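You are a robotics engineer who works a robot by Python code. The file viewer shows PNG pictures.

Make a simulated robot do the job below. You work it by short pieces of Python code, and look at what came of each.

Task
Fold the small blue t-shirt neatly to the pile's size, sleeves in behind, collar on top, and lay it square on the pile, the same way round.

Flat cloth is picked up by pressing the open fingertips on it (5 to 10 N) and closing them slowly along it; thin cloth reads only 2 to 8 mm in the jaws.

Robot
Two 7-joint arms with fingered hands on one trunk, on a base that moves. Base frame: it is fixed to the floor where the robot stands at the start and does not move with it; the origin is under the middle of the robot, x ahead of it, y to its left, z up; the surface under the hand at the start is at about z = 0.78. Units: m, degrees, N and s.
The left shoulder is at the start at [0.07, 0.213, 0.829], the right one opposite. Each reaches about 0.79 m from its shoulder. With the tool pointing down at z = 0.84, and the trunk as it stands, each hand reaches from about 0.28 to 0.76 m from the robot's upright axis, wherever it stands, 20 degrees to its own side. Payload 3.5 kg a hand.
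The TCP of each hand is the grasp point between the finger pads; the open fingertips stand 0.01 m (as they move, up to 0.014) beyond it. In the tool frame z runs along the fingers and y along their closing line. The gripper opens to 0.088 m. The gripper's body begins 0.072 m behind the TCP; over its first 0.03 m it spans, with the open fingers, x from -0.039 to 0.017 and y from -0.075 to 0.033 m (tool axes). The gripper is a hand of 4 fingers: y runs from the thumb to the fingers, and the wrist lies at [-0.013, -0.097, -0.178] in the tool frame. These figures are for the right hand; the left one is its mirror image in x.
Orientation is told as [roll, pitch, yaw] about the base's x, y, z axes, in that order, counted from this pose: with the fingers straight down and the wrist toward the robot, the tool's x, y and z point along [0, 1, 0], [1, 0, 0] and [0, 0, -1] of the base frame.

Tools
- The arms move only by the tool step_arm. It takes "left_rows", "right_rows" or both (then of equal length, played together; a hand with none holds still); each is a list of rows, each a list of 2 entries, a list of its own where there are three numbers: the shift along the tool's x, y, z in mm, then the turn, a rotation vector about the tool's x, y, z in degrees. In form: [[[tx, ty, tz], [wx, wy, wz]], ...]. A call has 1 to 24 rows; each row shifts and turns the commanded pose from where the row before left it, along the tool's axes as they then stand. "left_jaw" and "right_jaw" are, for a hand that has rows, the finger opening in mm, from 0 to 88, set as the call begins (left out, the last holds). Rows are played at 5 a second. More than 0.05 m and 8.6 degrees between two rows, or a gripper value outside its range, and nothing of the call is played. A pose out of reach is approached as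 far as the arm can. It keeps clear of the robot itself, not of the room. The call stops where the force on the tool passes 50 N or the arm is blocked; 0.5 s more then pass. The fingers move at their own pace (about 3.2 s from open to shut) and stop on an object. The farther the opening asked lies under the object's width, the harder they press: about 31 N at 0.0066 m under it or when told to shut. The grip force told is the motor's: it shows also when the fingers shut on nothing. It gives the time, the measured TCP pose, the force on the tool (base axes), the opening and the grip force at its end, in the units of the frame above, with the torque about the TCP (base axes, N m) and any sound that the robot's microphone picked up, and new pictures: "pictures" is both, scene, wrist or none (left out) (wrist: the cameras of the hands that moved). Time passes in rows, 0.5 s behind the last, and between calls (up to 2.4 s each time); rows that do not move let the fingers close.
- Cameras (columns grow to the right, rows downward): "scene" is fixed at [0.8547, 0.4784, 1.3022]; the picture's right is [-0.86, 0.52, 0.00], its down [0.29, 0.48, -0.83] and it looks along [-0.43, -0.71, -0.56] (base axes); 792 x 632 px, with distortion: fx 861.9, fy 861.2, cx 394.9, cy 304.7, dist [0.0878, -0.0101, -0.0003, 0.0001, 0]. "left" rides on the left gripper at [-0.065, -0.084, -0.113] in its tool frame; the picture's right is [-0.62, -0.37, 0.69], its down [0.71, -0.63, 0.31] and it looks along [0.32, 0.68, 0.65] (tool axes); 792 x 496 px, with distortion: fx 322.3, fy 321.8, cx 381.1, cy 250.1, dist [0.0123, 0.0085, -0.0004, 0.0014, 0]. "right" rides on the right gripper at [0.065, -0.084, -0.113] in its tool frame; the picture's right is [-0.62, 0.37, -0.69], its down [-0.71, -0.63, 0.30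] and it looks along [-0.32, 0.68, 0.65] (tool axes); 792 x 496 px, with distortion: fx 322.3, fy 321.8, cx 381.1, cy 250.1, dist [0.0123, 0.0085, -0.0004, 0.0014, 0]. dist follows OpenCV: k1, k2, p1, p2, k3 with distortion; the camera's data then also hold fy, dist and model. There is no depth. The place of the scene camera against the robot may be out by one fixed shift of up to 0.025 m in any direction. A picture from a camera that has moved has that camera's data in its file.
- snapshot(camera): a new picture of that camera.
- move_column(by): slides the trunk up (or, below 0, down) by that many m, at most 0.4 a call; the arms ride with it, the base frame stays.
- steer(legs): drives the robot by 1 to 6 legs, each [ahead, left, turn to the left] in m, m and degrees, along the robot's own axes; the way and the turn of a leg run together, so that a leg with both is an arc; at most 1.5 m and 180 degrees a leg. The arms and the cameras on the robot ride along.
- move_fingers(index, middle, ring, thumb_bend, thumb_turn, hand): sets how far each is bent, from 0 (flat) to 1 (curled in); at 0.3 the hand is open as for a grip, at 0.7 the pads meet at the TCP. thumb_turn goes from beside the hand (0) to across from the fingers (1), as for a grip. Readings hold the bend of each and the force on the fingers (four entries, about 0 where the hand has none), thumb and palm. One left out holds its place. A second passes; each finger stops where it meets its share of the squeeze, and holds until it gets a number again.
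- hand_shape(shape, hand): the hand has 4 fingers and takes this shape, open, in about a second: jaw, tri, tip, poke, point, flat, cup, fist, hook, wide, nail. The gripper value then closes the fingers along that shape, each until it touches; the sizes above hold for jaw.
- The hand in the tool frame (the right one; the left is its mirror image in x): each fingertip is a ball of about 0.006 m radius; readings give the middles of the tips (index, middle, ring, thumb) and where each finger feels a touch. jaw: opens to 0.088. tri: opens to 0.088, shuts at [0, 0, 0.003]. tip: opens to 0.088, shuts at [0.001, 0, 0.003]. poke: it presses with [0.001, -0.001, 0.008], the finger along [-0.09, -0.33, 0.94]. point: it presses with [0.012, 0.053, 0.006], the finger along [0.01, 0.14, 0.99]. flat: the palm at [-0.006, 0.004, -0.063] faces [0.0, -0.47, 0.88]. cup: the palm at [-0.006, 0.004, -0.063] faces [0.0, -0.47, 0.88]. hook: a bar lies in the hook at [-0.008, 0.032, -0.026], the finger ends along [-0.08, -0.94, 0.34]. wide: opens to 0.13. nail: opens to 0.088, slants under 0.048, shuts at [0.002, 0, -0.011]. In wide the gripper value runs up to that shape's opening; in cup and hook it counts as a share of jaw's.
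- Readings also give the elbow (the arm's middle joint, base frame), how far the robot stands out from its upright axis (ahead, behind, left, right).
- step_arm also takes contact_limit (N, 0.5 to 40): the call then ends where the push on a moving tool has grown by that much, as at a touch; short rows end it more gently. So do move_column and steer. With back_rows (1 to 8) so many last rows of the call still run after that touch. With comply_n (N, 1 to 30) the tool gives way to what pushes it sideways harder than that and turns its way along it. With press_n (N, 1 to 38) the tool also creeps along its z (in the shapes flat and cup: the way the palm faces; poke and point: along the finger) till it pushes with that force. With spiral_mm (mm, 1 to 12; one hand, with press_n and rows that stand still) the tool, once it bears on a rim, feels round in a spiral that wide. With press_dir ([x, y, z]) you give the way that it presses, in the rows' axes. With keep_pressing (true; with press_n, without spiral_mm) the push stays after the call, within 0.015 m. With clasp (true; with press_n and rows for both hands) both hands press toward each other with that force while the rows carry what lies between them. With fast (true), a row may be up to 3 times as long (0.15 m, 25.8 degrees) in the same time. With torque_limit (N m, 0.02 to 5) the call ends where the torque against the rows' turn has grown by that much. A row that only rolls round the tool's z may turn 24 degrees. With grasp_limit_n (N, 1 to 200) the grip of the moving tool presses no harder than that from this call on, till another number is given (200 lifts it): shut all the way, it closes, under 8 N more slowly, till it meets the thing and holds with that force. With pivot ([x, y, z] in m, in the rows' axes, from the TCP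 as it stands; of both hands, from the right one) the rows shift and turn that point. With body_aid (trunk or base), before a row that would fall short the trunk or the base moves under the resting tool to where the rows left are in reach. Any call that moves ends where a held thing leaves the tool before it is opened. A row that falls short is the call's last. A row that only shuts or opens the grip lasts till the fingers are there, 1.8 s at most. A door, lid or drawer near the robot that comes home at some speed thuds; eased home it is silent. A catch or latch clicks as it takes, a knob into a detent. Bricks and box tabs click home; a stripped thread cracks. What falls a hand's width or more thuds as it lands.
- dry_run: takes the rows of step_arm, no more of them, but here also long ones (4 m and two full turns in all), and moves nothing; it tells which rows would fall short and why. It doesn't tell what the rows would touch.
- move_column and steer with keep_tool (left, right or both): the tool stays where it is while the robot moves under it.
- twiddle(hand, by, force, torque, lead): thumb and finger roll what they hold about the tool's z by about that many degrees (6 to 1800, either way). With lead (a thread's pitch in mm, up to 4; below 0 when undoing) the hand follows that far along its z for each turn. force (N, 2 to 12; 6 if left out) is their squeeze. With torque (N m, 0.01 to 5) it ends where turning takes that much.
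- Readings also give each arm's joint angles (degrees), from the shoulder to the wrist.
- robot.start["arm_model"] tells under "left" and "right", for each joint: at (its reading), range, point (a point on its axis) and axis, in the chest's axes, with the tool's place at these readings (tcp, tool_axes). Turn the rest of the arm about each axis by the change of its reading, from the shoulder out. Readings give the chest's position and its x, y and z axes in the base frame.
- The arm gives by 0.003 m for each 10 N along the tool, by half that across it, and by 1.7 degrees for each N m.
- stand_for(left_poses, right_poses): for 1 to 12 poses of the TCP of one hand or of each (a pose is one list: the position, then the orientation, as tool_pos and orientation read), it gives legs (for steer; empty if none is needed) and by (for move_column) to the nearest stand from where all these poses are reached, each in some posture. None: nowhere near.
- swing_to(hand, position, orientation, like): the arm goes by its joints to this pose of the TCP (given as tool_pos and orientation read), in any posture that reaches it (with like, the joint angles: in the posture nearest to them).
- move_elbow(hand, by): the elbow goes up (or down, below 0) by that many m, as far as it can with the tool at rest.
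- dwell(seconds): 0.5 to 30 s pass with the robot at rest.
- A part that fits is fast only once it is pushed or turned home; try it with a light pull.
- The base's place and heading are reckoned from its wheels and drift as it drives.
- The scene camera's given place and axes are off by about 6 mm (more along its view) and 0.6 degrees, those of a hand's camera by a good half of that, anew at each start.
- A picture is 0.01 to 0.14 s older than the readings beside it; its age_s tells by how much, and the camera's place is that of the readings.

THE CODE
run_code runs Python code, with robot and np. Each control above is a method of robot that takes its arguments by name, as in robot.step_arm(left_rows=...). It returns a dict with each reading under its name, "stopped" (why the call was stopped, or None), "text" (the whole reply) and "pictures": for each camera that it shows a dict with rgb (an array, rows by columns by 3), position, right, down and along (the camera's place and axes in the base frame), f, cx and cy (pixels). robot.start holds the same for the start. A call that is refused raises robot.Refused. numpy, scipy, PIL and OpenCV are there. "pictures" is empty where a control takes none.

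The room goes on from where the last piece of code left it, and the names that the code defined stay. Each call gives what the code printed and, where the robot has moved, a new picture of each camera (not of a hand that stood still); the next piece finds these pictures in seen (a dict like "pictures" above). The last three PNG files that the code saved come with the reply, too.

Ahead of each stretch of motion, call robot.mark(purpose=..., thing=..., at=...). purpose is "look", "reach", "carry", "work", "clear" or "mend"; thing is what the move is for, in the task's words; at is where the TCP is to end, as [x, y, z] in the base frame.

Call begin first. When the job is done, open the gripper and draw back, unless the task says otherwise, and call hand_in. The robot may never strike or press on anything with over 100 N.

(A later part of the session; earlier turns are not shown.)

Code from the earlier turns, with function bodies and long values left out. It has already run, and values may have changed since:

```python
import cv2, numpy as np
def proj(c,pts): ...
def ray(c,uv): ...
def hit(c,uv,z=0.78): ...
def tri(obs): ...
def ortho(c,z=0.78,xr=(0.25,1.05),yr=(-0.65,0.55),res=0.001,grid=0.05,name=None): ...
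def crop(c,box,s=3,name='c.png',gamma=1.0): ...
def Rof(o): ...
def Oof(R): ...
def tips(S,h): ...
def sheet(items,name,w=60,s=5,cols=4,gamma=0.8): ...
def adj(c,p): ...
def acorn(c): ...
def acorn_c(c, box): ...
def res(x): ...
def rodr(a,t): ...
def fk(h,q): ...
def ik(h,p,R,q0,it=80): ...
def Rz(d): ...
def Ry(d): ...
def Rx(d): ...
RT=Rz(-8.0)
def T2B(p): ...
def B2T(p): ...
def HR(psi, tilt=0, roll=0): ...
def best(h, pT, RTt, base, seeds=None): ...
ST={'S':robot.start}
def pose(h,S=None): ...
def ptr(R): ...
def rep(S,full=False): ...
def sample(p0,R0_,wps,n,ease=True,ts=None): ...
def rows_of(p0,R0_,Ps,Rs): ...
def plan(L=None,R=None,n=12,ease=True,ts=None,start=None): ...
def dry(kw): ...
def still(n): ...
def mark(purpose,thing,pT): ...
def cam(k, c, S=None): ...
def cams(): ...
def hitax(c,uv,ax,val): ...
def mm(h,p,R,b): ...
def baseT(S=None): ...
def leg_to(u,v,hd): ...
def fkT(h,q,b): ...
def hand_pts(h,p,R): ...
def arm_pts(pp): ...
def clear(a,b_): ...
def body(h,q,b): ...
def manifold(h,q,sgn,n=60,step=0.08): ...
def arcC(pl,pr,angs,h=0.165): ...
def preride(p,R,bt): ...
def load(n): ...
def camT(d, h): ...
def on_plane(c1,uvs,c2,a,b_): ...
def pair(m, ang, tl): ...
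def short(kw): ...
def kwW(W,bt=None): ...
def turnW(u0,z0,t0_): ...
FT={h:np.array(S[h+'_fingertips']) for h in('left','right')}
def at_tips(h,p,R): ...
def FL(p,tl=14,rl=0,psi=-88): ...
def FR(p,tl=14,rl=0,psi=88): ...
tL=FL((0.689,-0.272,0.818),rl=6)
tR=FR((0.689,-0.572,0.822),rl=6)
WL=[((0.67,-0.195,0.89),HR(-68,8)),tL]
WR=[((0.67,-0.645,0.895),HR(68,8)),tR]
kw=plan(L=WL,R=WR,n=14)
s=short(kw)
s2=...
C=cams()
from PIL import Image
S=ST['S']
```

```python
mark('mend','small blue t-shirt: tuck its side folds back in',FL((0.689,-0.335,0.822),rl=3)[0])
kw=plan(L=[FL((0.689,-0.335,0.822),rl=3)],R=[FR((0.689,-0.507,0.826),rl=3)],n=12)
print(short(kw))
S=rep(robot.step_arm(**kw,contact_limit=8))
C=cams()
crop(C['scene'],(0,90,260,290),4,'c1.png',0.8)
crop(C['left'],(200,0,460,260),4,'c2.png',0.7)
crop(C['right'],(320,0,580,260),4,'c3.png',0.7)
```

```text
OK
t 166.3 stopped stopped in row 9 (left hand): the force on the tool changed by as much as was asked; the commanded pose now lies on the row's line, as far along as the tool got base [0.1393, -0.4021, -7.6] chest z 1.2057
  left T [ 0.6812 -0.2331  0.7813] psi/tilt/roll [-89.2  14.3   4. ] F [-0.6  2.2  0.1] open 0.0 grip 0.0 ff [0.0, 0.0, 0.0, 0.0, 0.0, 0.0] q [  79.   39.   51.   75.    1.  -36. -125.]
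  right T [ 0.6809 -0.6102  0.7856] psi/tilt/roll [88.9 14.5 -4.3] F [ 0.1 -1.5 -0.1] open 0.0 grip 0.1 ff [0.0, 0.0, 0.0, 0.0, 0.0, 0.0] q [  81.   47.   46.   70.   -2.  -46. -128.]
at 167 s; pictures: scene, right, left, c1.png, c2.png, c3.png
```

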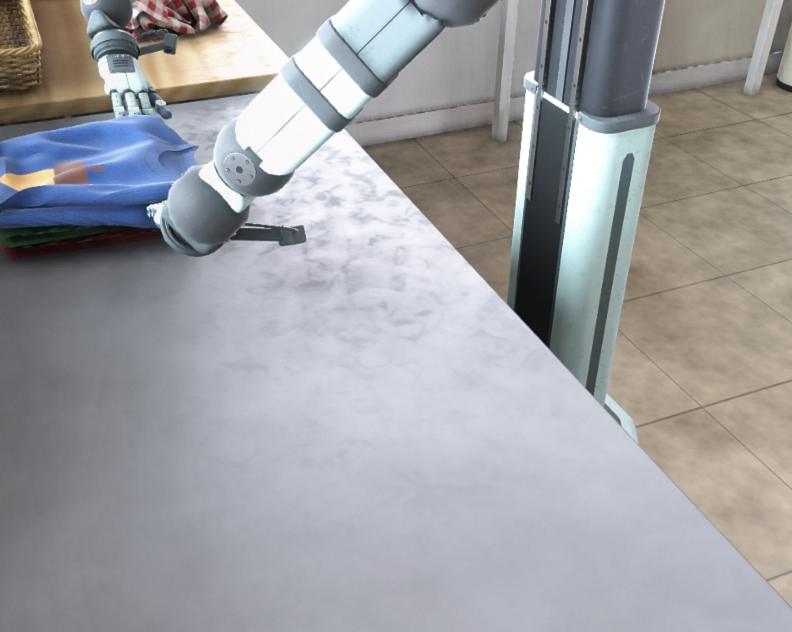

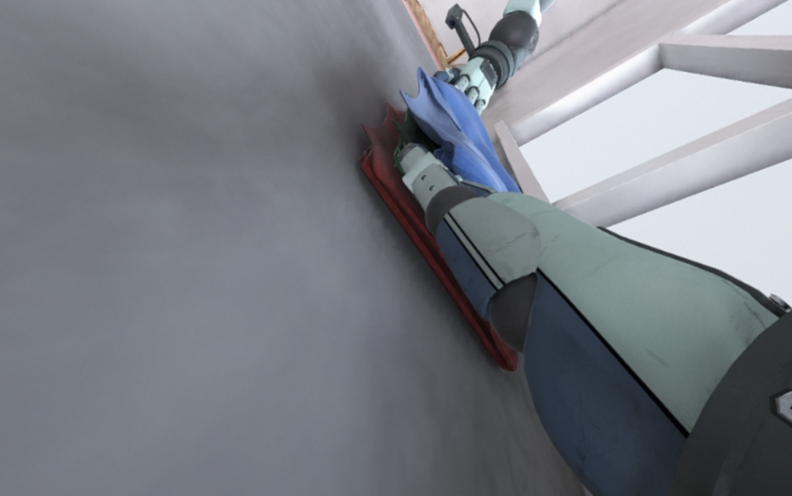

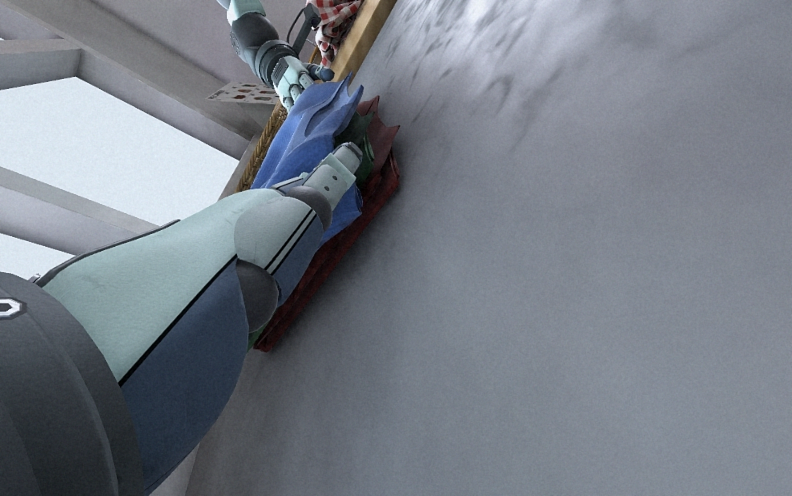

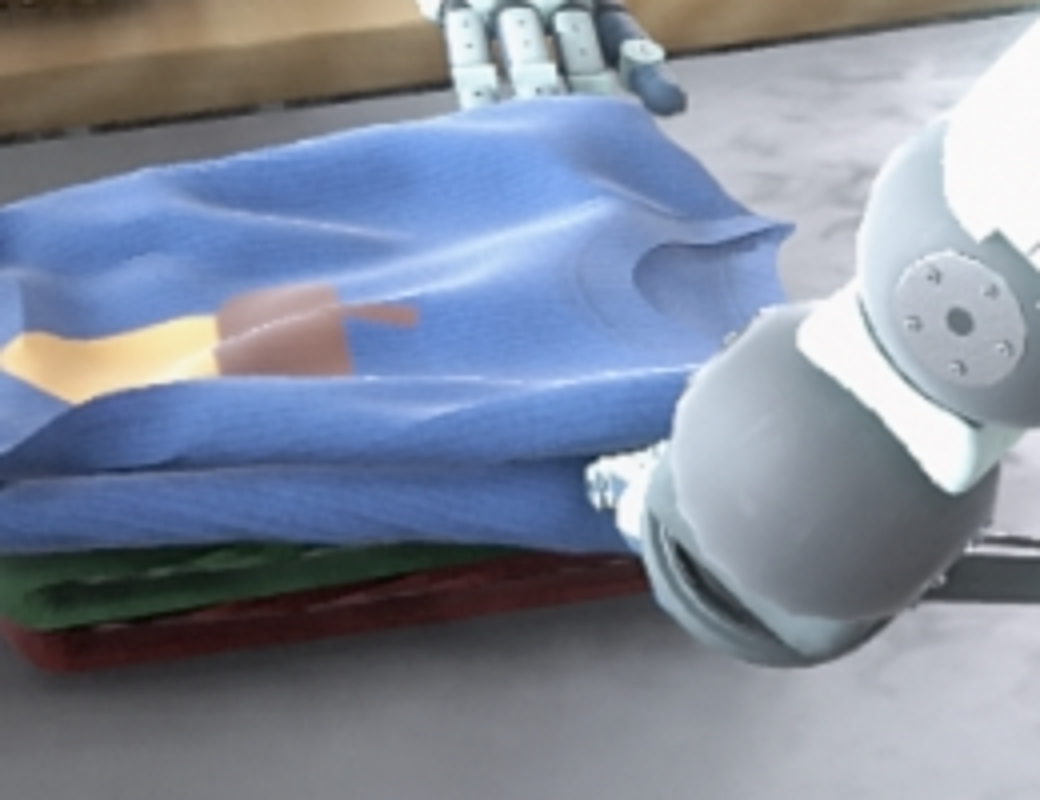

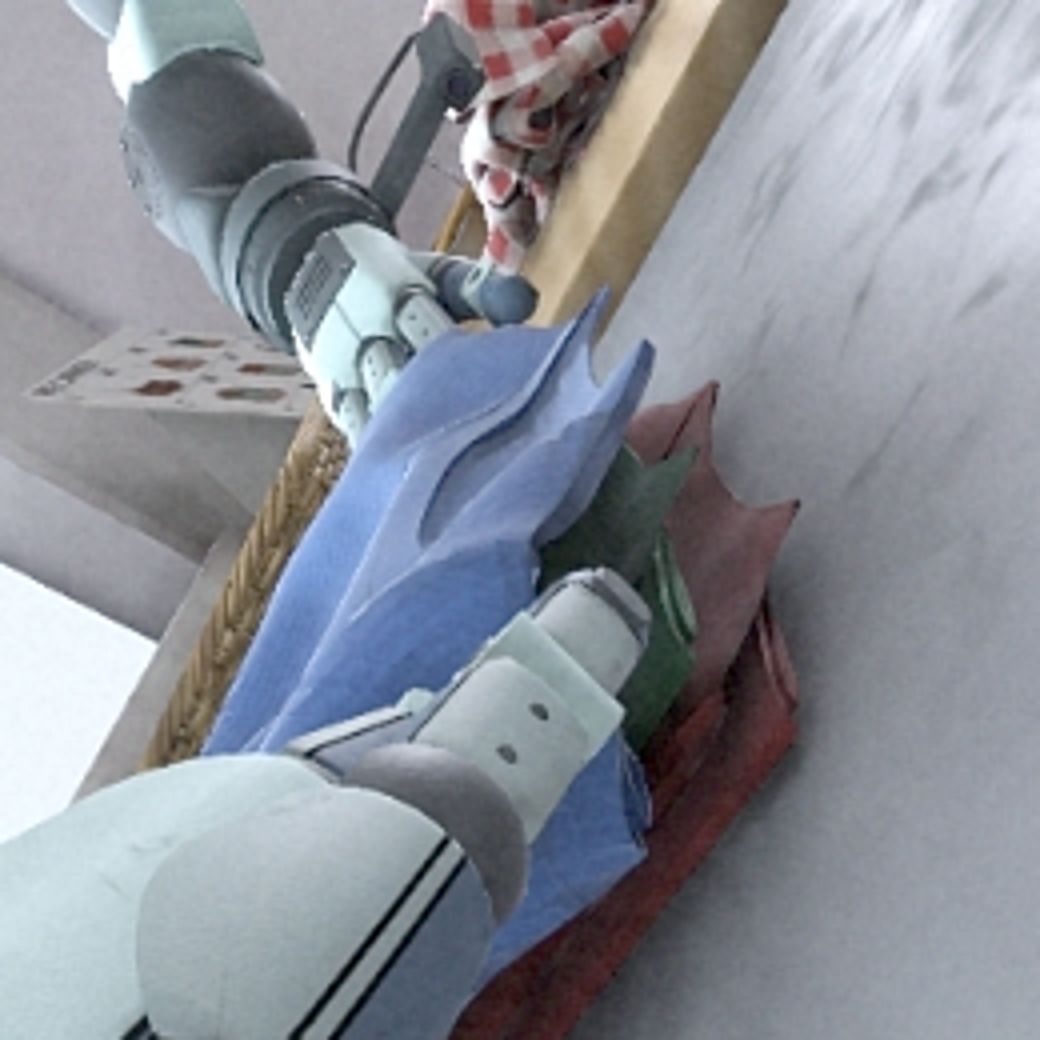

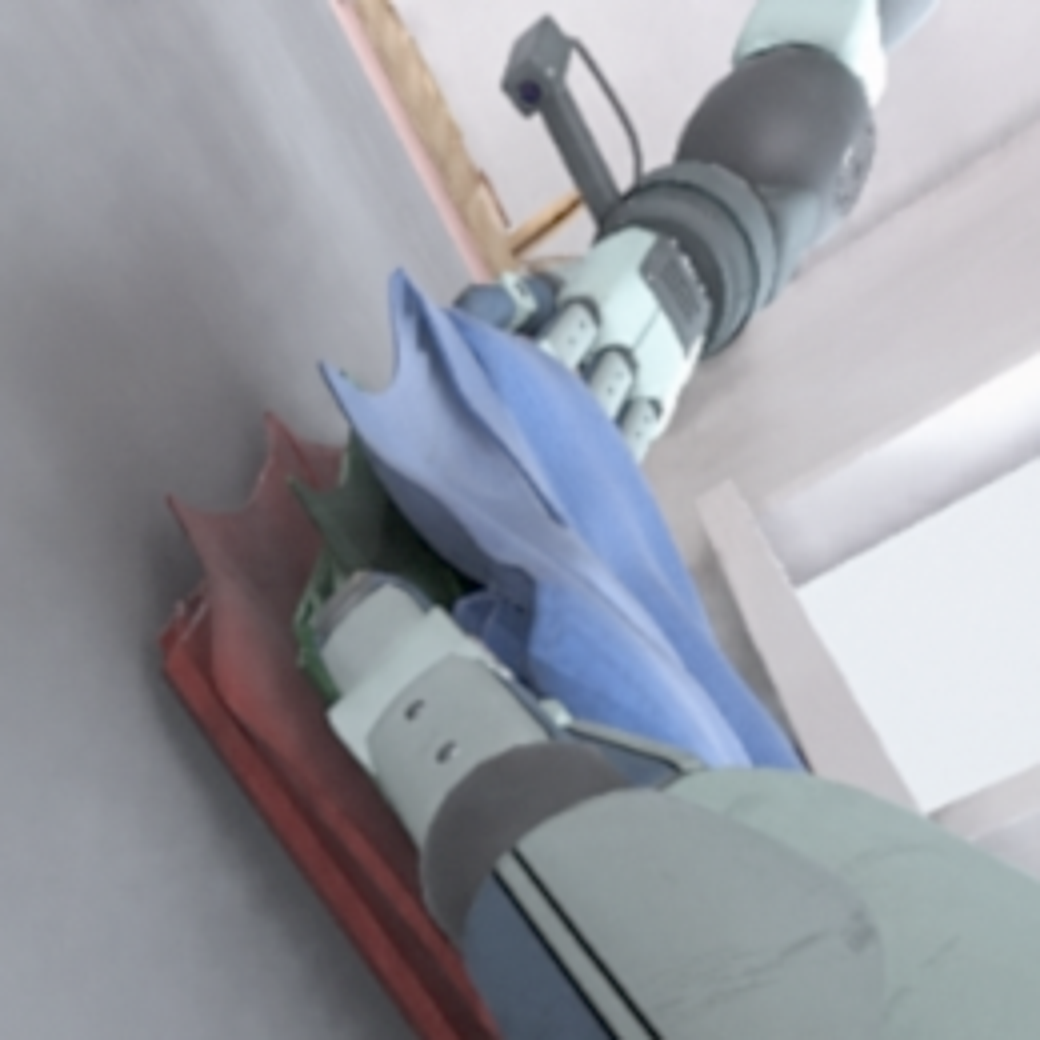

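```python
print(S['text'])
for h in('left','right'): print(h,(tips(S,h)@RT).round(3))
ortho(C['scene'],0.83,(0.55,0.92),(-0.62,-0.22),0.0005,0.02,'c1.png')
crop(C['left'],(280,120,420,280),7,'c2.png',0.6)
crop(C['right'],(350,100,490,260),7,'c3.png',0.6)
```

```text
time_s: 166.3
left_tool_pos: [0.6421, -0.3256, 0.7813]
left_orientation: [4.0, -14.3, -97.2]
left_contact_force: [-0.3, 2.3, 0.1]
left_moment: [-0.09, -0.04, 0.07]
left_opening: 0.0
left_finger_force: 0.0
left_shape: flat
left_bend: [0.0, 0.0, 0.01, 0.32, 0.0]
left_finger forces: [0.0, 0.0, 0.0, 0.0, 0.0, 0.0]
left_fingertips: [[-0.0103, 0.0811, -0.02], [0.0083, 0.089, -0.0167], [0.0265, 0.0817, -0.02], [-0.0345, 0.0485, -0.0404]]
left_joint angles: [79.4, 39.1, 51.1, 75.2, 1.3, -35.6, -125.4]
left_elbow: [0.491, -0.0639, 1.1442]
right_tool_pos: [0.5894, -0.699, 0.7856]
right_orientation: [-4.3, -14.5, 80.9]
right_contact_force: [-0.1, -1.5, -0.1]
right_moment: [0.1, -0.02, -0.02]
right_opening: 0.0
right_finger_force: 0.1
right_shape: flat
right_bend: [0.0, 0.0, 0.01, 0.7, 0.0]
right_finger forces: [0.0, 0.0, 0.0, 0.0, 0.0, 0.0]
right_fingertips: [[0.0097, 0.0809, -0.0207], [-0.0092, 0.0893, -0.0162], [-0.0272, 0.0821, -0.0204], [0.0352, 0.0466, -0.0398]]
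right_joint angles: [80.9, 46.9, 46.4, 70.3, -2.2, -46.2, -128.0]
right_elbow: [0.3629, -0.85, 1.1522]
left joints allow a turn about the tool's z of: [130.0, -330.0]
right joints allow a turn about the tool's z of: [350.0, -130.0]
trunk travel left (down, up): [-0.769, 0.071]
robot x, y, heading: [0.1393, -0.4021, -7.6]
stands out: [0.54, 0.26, 0.46, 0.49]
chest position: [0.1428, -0.4034, 1.2057]
chest axes: [[0.9914, -0.1308, -0.0038], [0.1308, 0.9914, 0.0002], [0.0037, -0.0007, 1.0]]
stopped in row 9 (left hand): the force on the tool changed by as much as was asked; the commanded pose now lies on the row's line, as far along as the tool got
left [[ 0.671 -0.307  0.82 ]
 [ 0.689 -0.315  0.82 ]
 [ 0.707 -0.306  0.823]
 [ 0.644 -0.271  0.83 ]]
right [[ 0.671 -0.537  0.825]
 [ 0.69  -0.528  0.824]
 [ 0.708 -0.537  0.828]
 [ 0.644 -0.574  0.833]]
at 167 s; pictures: c1.png, c2.png, c3.png
```

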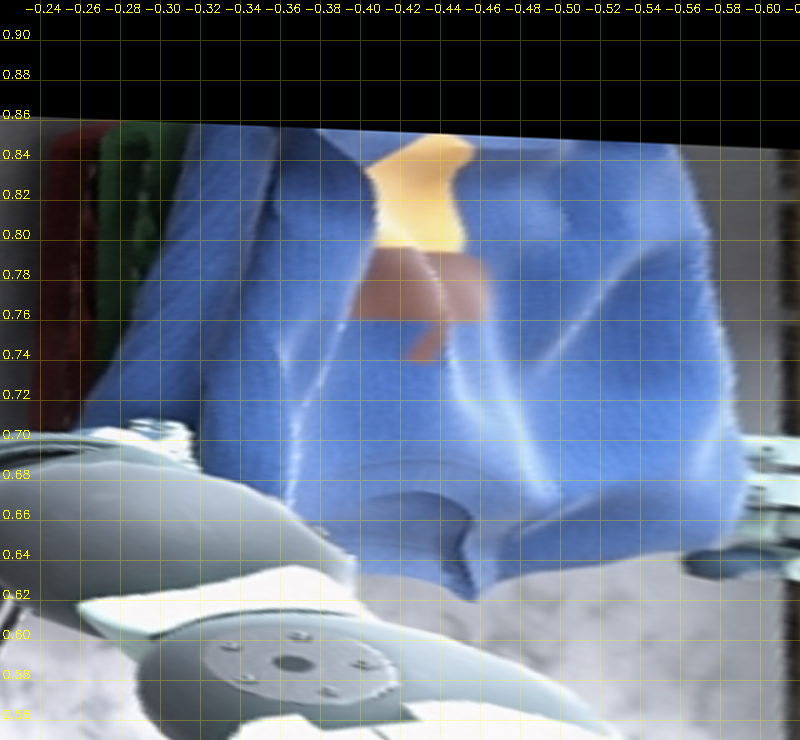

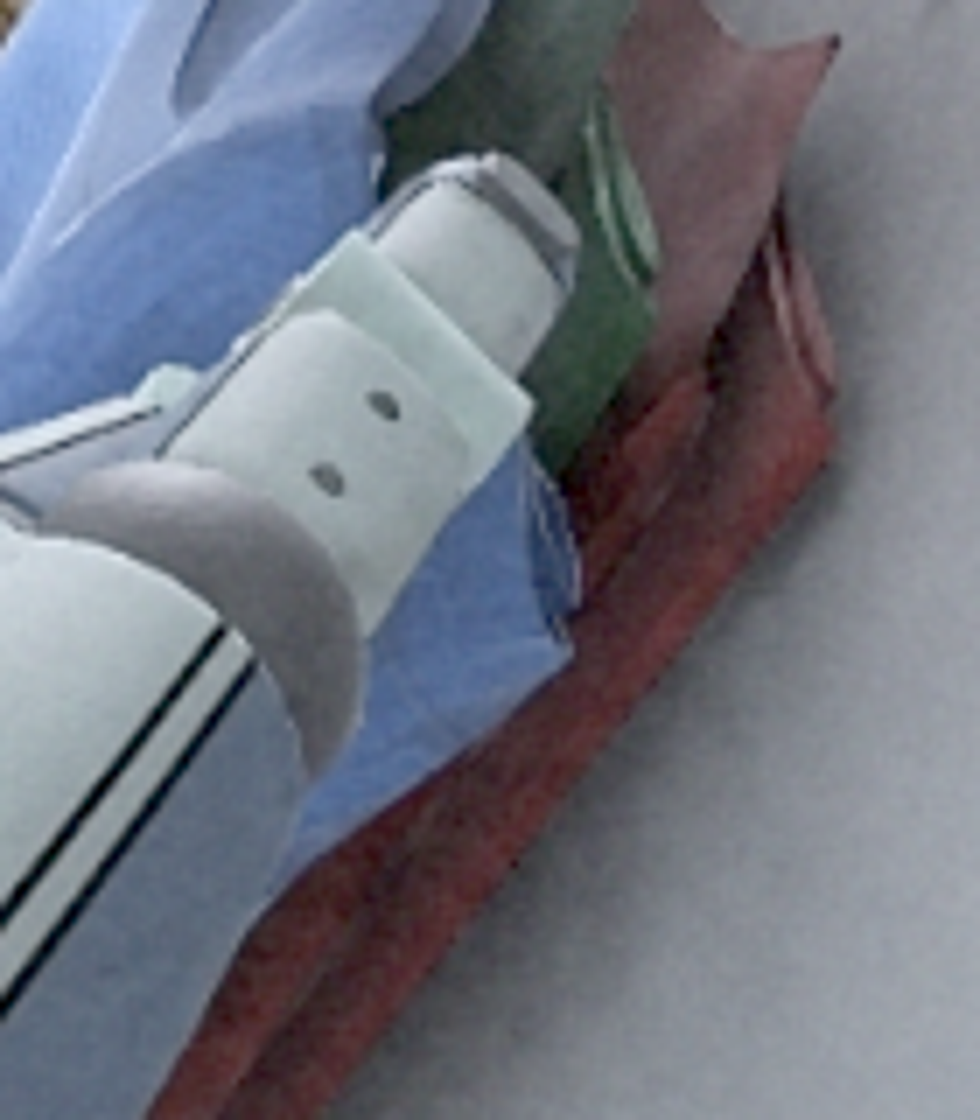

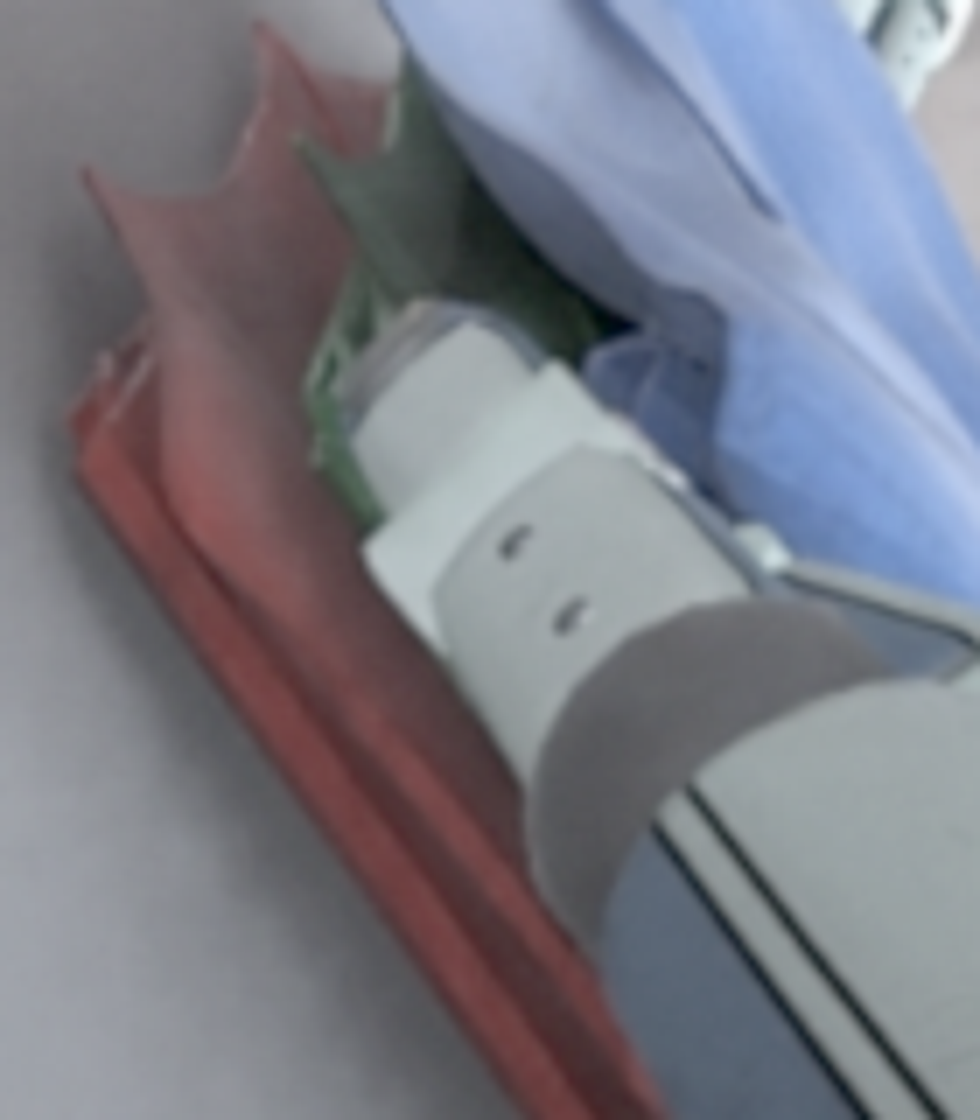

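```python
L_,R_=C['left'],C['right']
def q(x,y,ox,s=4): return (x/s+ox,y/s)
print('red left tip',tri([(L_,q(799,500,200)),(R_,q(268,413,320))]))
print('red right tip',tri([(L_,q(716,381,200)),(R_,q(168,496,320))]))
print('green left tip',tri([(L_,q(699,448,200)),(R_,q(352,432,320))]))
print('green right tip',tri([(L_,q(625,445,200)),(R_,q(290,479,320))]))
print('blue left tip',tri([(L_,q(650,340,200)),(R_,q(399,269,320))]))
print('blue right tip',tri([(L_,q(607,286,200)),(R_,q(322,362,320))]))
print('hem corner left',[hitax(L_,(280+572/7,120+652/7),0,u).round(3) for u in (0.66,0.67,0.68)])
print('top left shoulder',[hitax(L_,(280+372/7,120+110/7),0,u).round(3) for u in (0.645,0.655,0.665)])
print('top right shoulder',[hitax(R_,(350+725/7,100+315/7),0,u).round(3) for u in (0.645,0.655,0.665)])
print(L_['position'],R_['position'])
```

```text
red left tip (array([ 0.6255, -0.3632,  0.7885]), [0.0038494797320883225, 0.0038494797320885103])
red right tip (array([ 0.6205, -0.4674,  0.7884]), [0.003350270164290383, 0.003350270164290601])
green left tip (array([ 0.6342, -0.3868,  0.8057]), [0.008639481226818853, 0.008639481226818747])
green right tip (array([ 0.6379, -0.4391,  0.8037]), [0.0010694895441835679, 0.001069489544183471])
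blue left tip (array([ 0.6181, -0.3392,  0.8296]), [0.0037243460856126176, 0.0037243460856126454])
blue right tip (array([ 0.6182, -0.4583,  0.8228]), [0.0033927757167437466, 0.0033927757167439296])
hem corner left [array([ 0.66 , -0.267,  0.81 ]), array([ 0.67 , -0.295,  0.799]), array([ 0.68 , -0.322,  0.789])]
top left shoulder [array([ 0.645, -0.317,  0.832]), array([ 0.655, -0.368,  0.823]), array([ 0.665, -0.419,  0.814])]
top right shoulder [array([ 0.645, -0.572,  0.851]), array([ 0.655, -0.535,  0.847]), array([ 0.665, -0.498,  0.842])]
[ 0.6072 -0.1247  0.866 ] [ 0.6064 -0.7141  0.8683]
at 167 s; pictures: none, as the robot has not moved
```

```python
kw=plan(L=[FL((0.689,-0.325,0.827),rl=3),FL((0.689,-0.352,0.829),rl=2)],R=[FR((0.689,-0.515,0.828),rl=3),FR((0.689,-0.492,0.830),rl=2)],n=12)
print(short(kw))
S=rep(robot.step_arm(**kw,contact_limit=14))
C=cams()
crop(C['scene'],(0,90,260,290),4,'c1.png',0.8)
crop(C['left'],(200,0,460,260),4,'c2.png',0.7)
crop(C['right'],(320,0,580,260),4,'c3.png',0.7)
for h in('left','right'): print(h,(tips(S,h)@RT).round(3),S[h+'_moment'])
```

```text
OK
t 168.6 stopped stopped in row 5 (right hand): the force on the tool changed by as much as was asked; the commanded pose now lies on the row's line, as far along as the tool got base [0.1393, -0.4021, -7.6] chest z 1.2056
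  left T [ 0.6803 -0.2363  0.7853] psi/tilt/roll [-88.7  14.5   3.7] F [-0.2  1.7  0.1] open 0.0 grip 0.0 ff [0.1, 0.1, 0.0, 0.1, 0.0, 0.0] q [  80.   39.   51.   76.    1.  -35. -124.]
  right T [ 0.6795 -0.6057  0.7892] psi/tilt/roll [88.9 15.5 -3.6] F [-0.2 -2.1  0. ] open 0.0 grip 0.2 ff [0.0, 0.1, 0.0, 0.0, 0.0, 0.0] q [  81.   47.   46.   70.   -3.  -47. -127.]
left [[ 0.67  -0.31   0.824]
 [ 0.69  -0.318  0.822]
 [ 0.707 -0.309  0.827]
 [ 0.644 -0.275  0.834]] [-0.07, -0.01, 0.03]
right [[ 0.67  -0.533  0.83 ]
 [ 0.689 -0.526  0.828]
 [ 0.707 -0.533  0.832]
 [ 0.643 -0.57   0.838]] [0.16, -0.06, -0.04]
at 170 s; pictures: scene, right, left, c1.png, c2.png, c3.png
```

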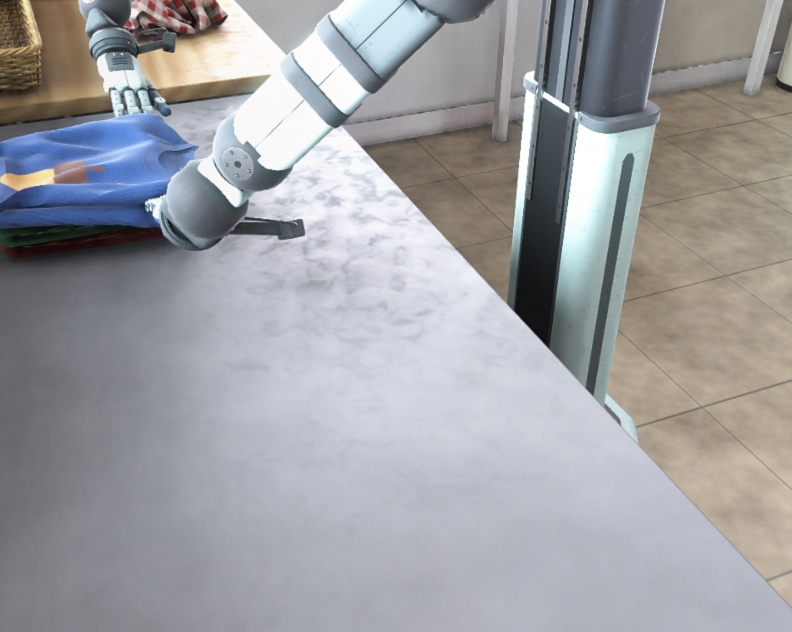

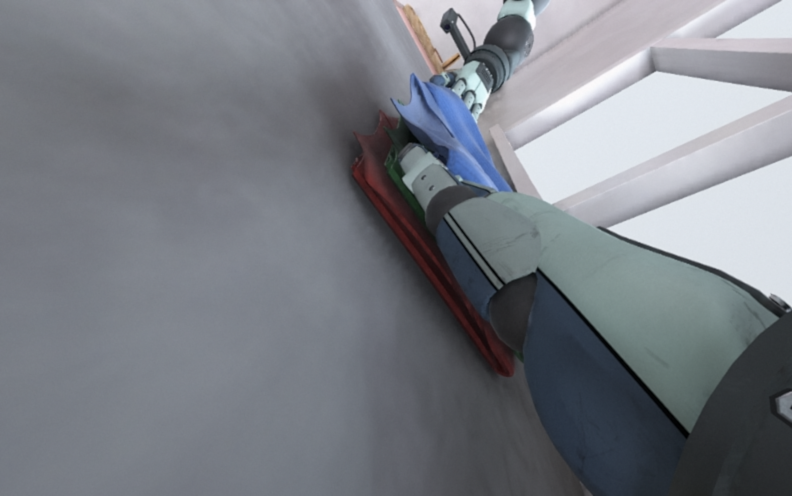

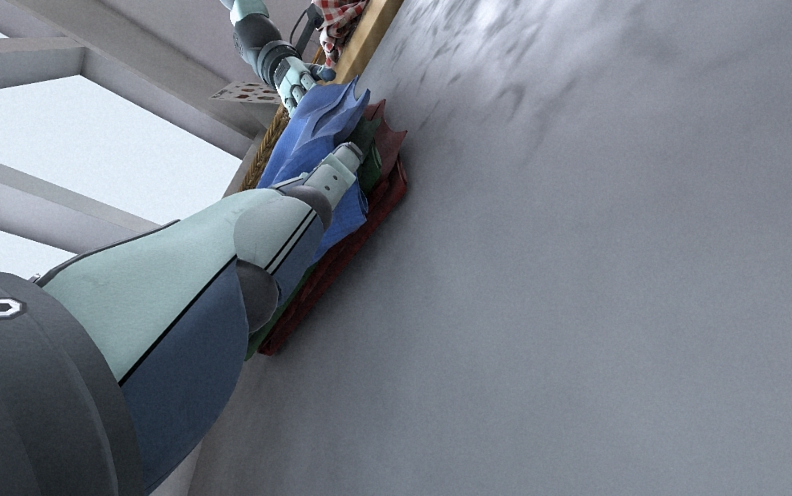

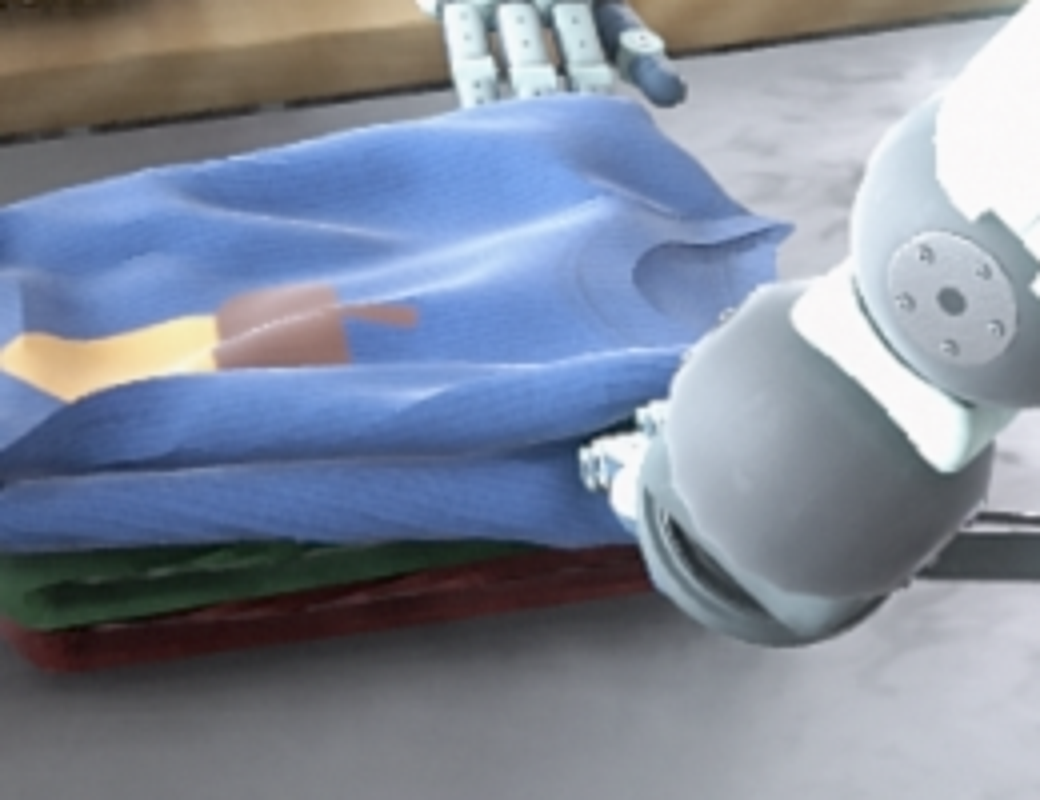

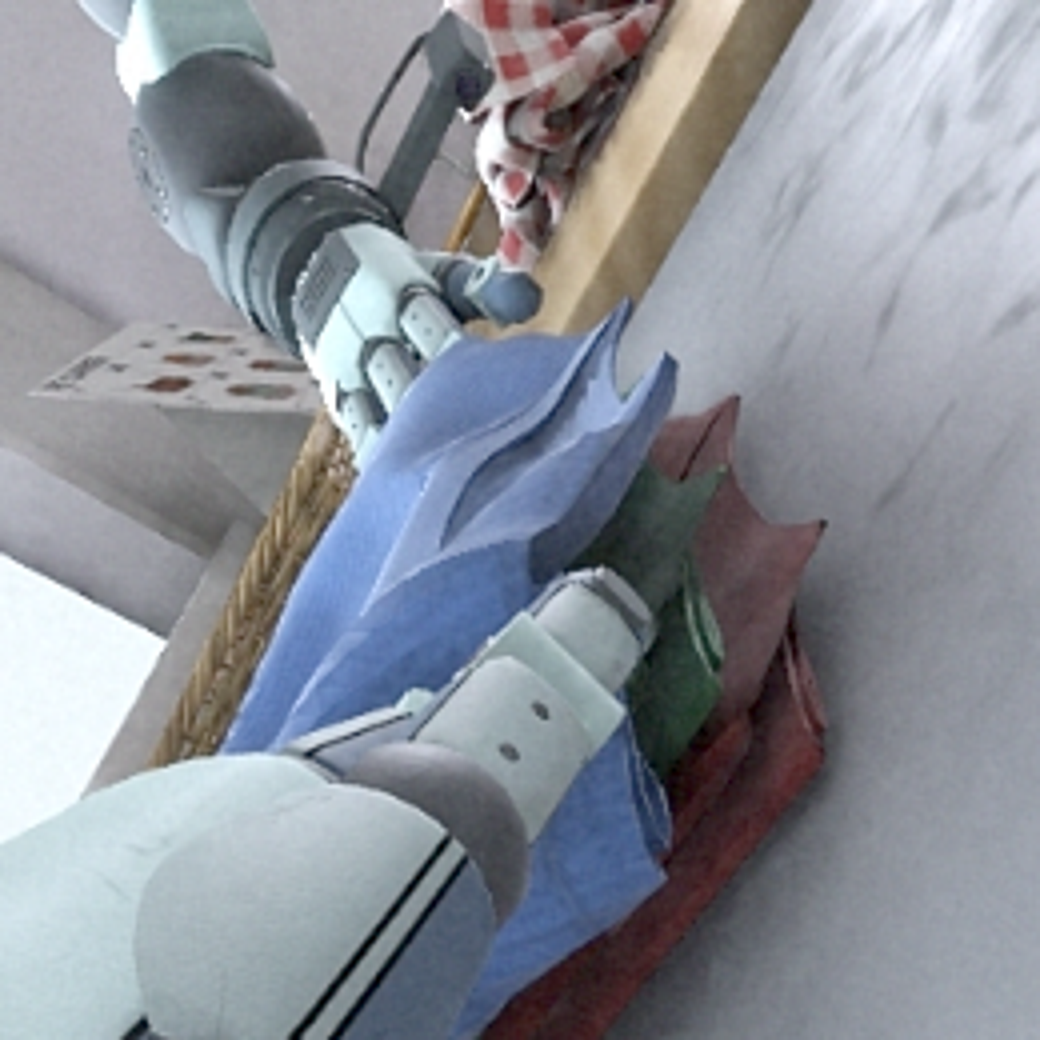

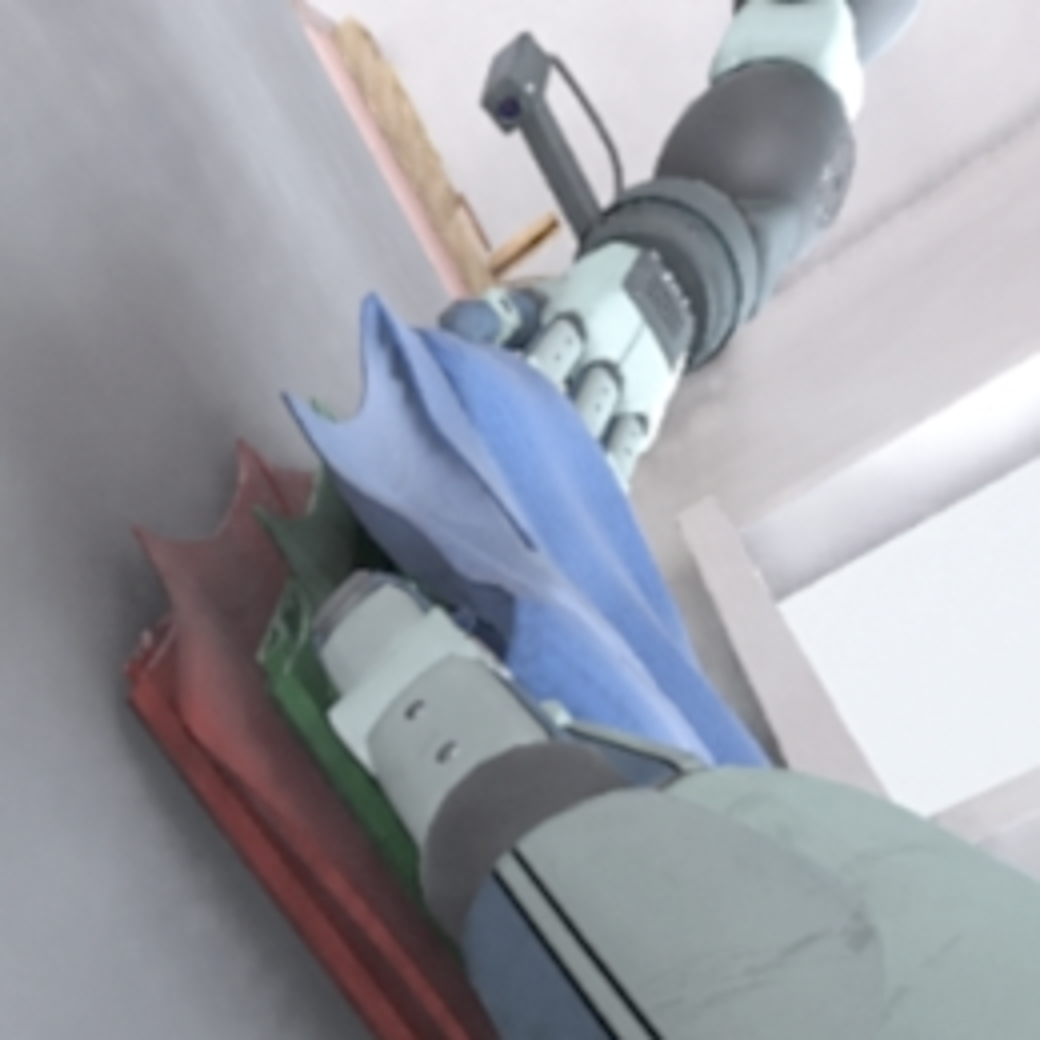

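```python
S=ST['S']
for h in('left','right'): print(h,pose(h)[0],(tips(S,h)@RT)[:3].mean(0).round(4))
kw=plan(L=[FL((0.689,-0.3115,0.8365),rl=2),FL((0.689,-0.322,0.838),rl=1),FL((0.689,-0.342,0.838),rl=1)],
        R=[FR((0.689,-0.5315,0.8405),rl=2),FR((0.689,-0.521,0.842),rl=1),FR((0.689,-0.501,0.842),rl=1)],n=14)
print(np.array(kw['left_rows'])[:,0].round(1).tolist())
print(short(kw))
S=rep(robot.step_arm(**kw,contact_limit=5))
C=cams()
crop(C['scene'],(0,90,260,290),4,'c1.png',0.8)
crop(C['left'],(200,0,460,260),4,'c2.png',0.7)
crop(C['right'],(320,0,580,260),4,'c3.png',0.7)
for h in('left','right'): print(h,(tips(S,h)@RT).round(3),S[h+'_moment'])
```

```text
left [ 0.6803 -0.2363  0.7853] [ 0.6892 -0.3126  0.8243]
right [ 0.6795 -0.6057  0.7892] [ 0.6884 -0.5305  0.8302]
[[0.0, 0.0, -0.7], [0.0, 0.1, -2.1], [-0.0, 0.4, -3.2], [-0.1, 0.6, -3.4], [-0.2, 0.5, -2.2], [-0.3, 1.5, -0.6], [-0.4, 4.3, 0.4], [-0.3, 4.7, 0.9], [-0.2, 4.2, 1.0], [-0.2, 4.4, 1.1], [-0.2, 4.5, 1.1], [-0.1, 3.5, 0.9], [-0.1, 2.2, 0.5], [-0.0, 0.7, 0.2]]
OK
t 172.8 stopped None base [0.1393, -0.4021, -7.6] chest z 1.2057
  left T [ 0.6785 -0.2671  0.7983] psi/tilt/roll [-88.3  13.5   0.7] F [-0.3  0.1  0.2] open 0.0 grip 0.0 ff [0.0, 0.1, 0.0, 0.0, 0.0, 0.0] q [  82.   36.   51.   78.    4.  -33. -120.]
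  right T [ 0.6789 -0.5772  0.8029] psi/tilt/roll [88.3 13.7 -1.2] F [-0.1 -0.1 -0.4] open 0.0 grip 0.1 ff [0.0, 0.0, 0.0, 0.0, 0.0, 0.0] q [  85.   45.   45.   76.    1.  -43. -124.]
left [[ 0.67  -0.342  0.837]
 [ 0.69  -0.35   0.835]
 [ 0.707 -0.341  0.837]
 [ 0.645 -0.306  0.848]] [-0.02, -0.03, 0.03]
right [[ 0.671 -0.503  0.842]
 [ 0.69  -0.495  0.841]
 [ 0.708 -0.503  0.843]
 [ 0.644 -0.54   0.852]] [0.05, -0.03, -0.01]
at 174 s; pictures: scene, right, left, c1.png, c2.png, c3.png
```

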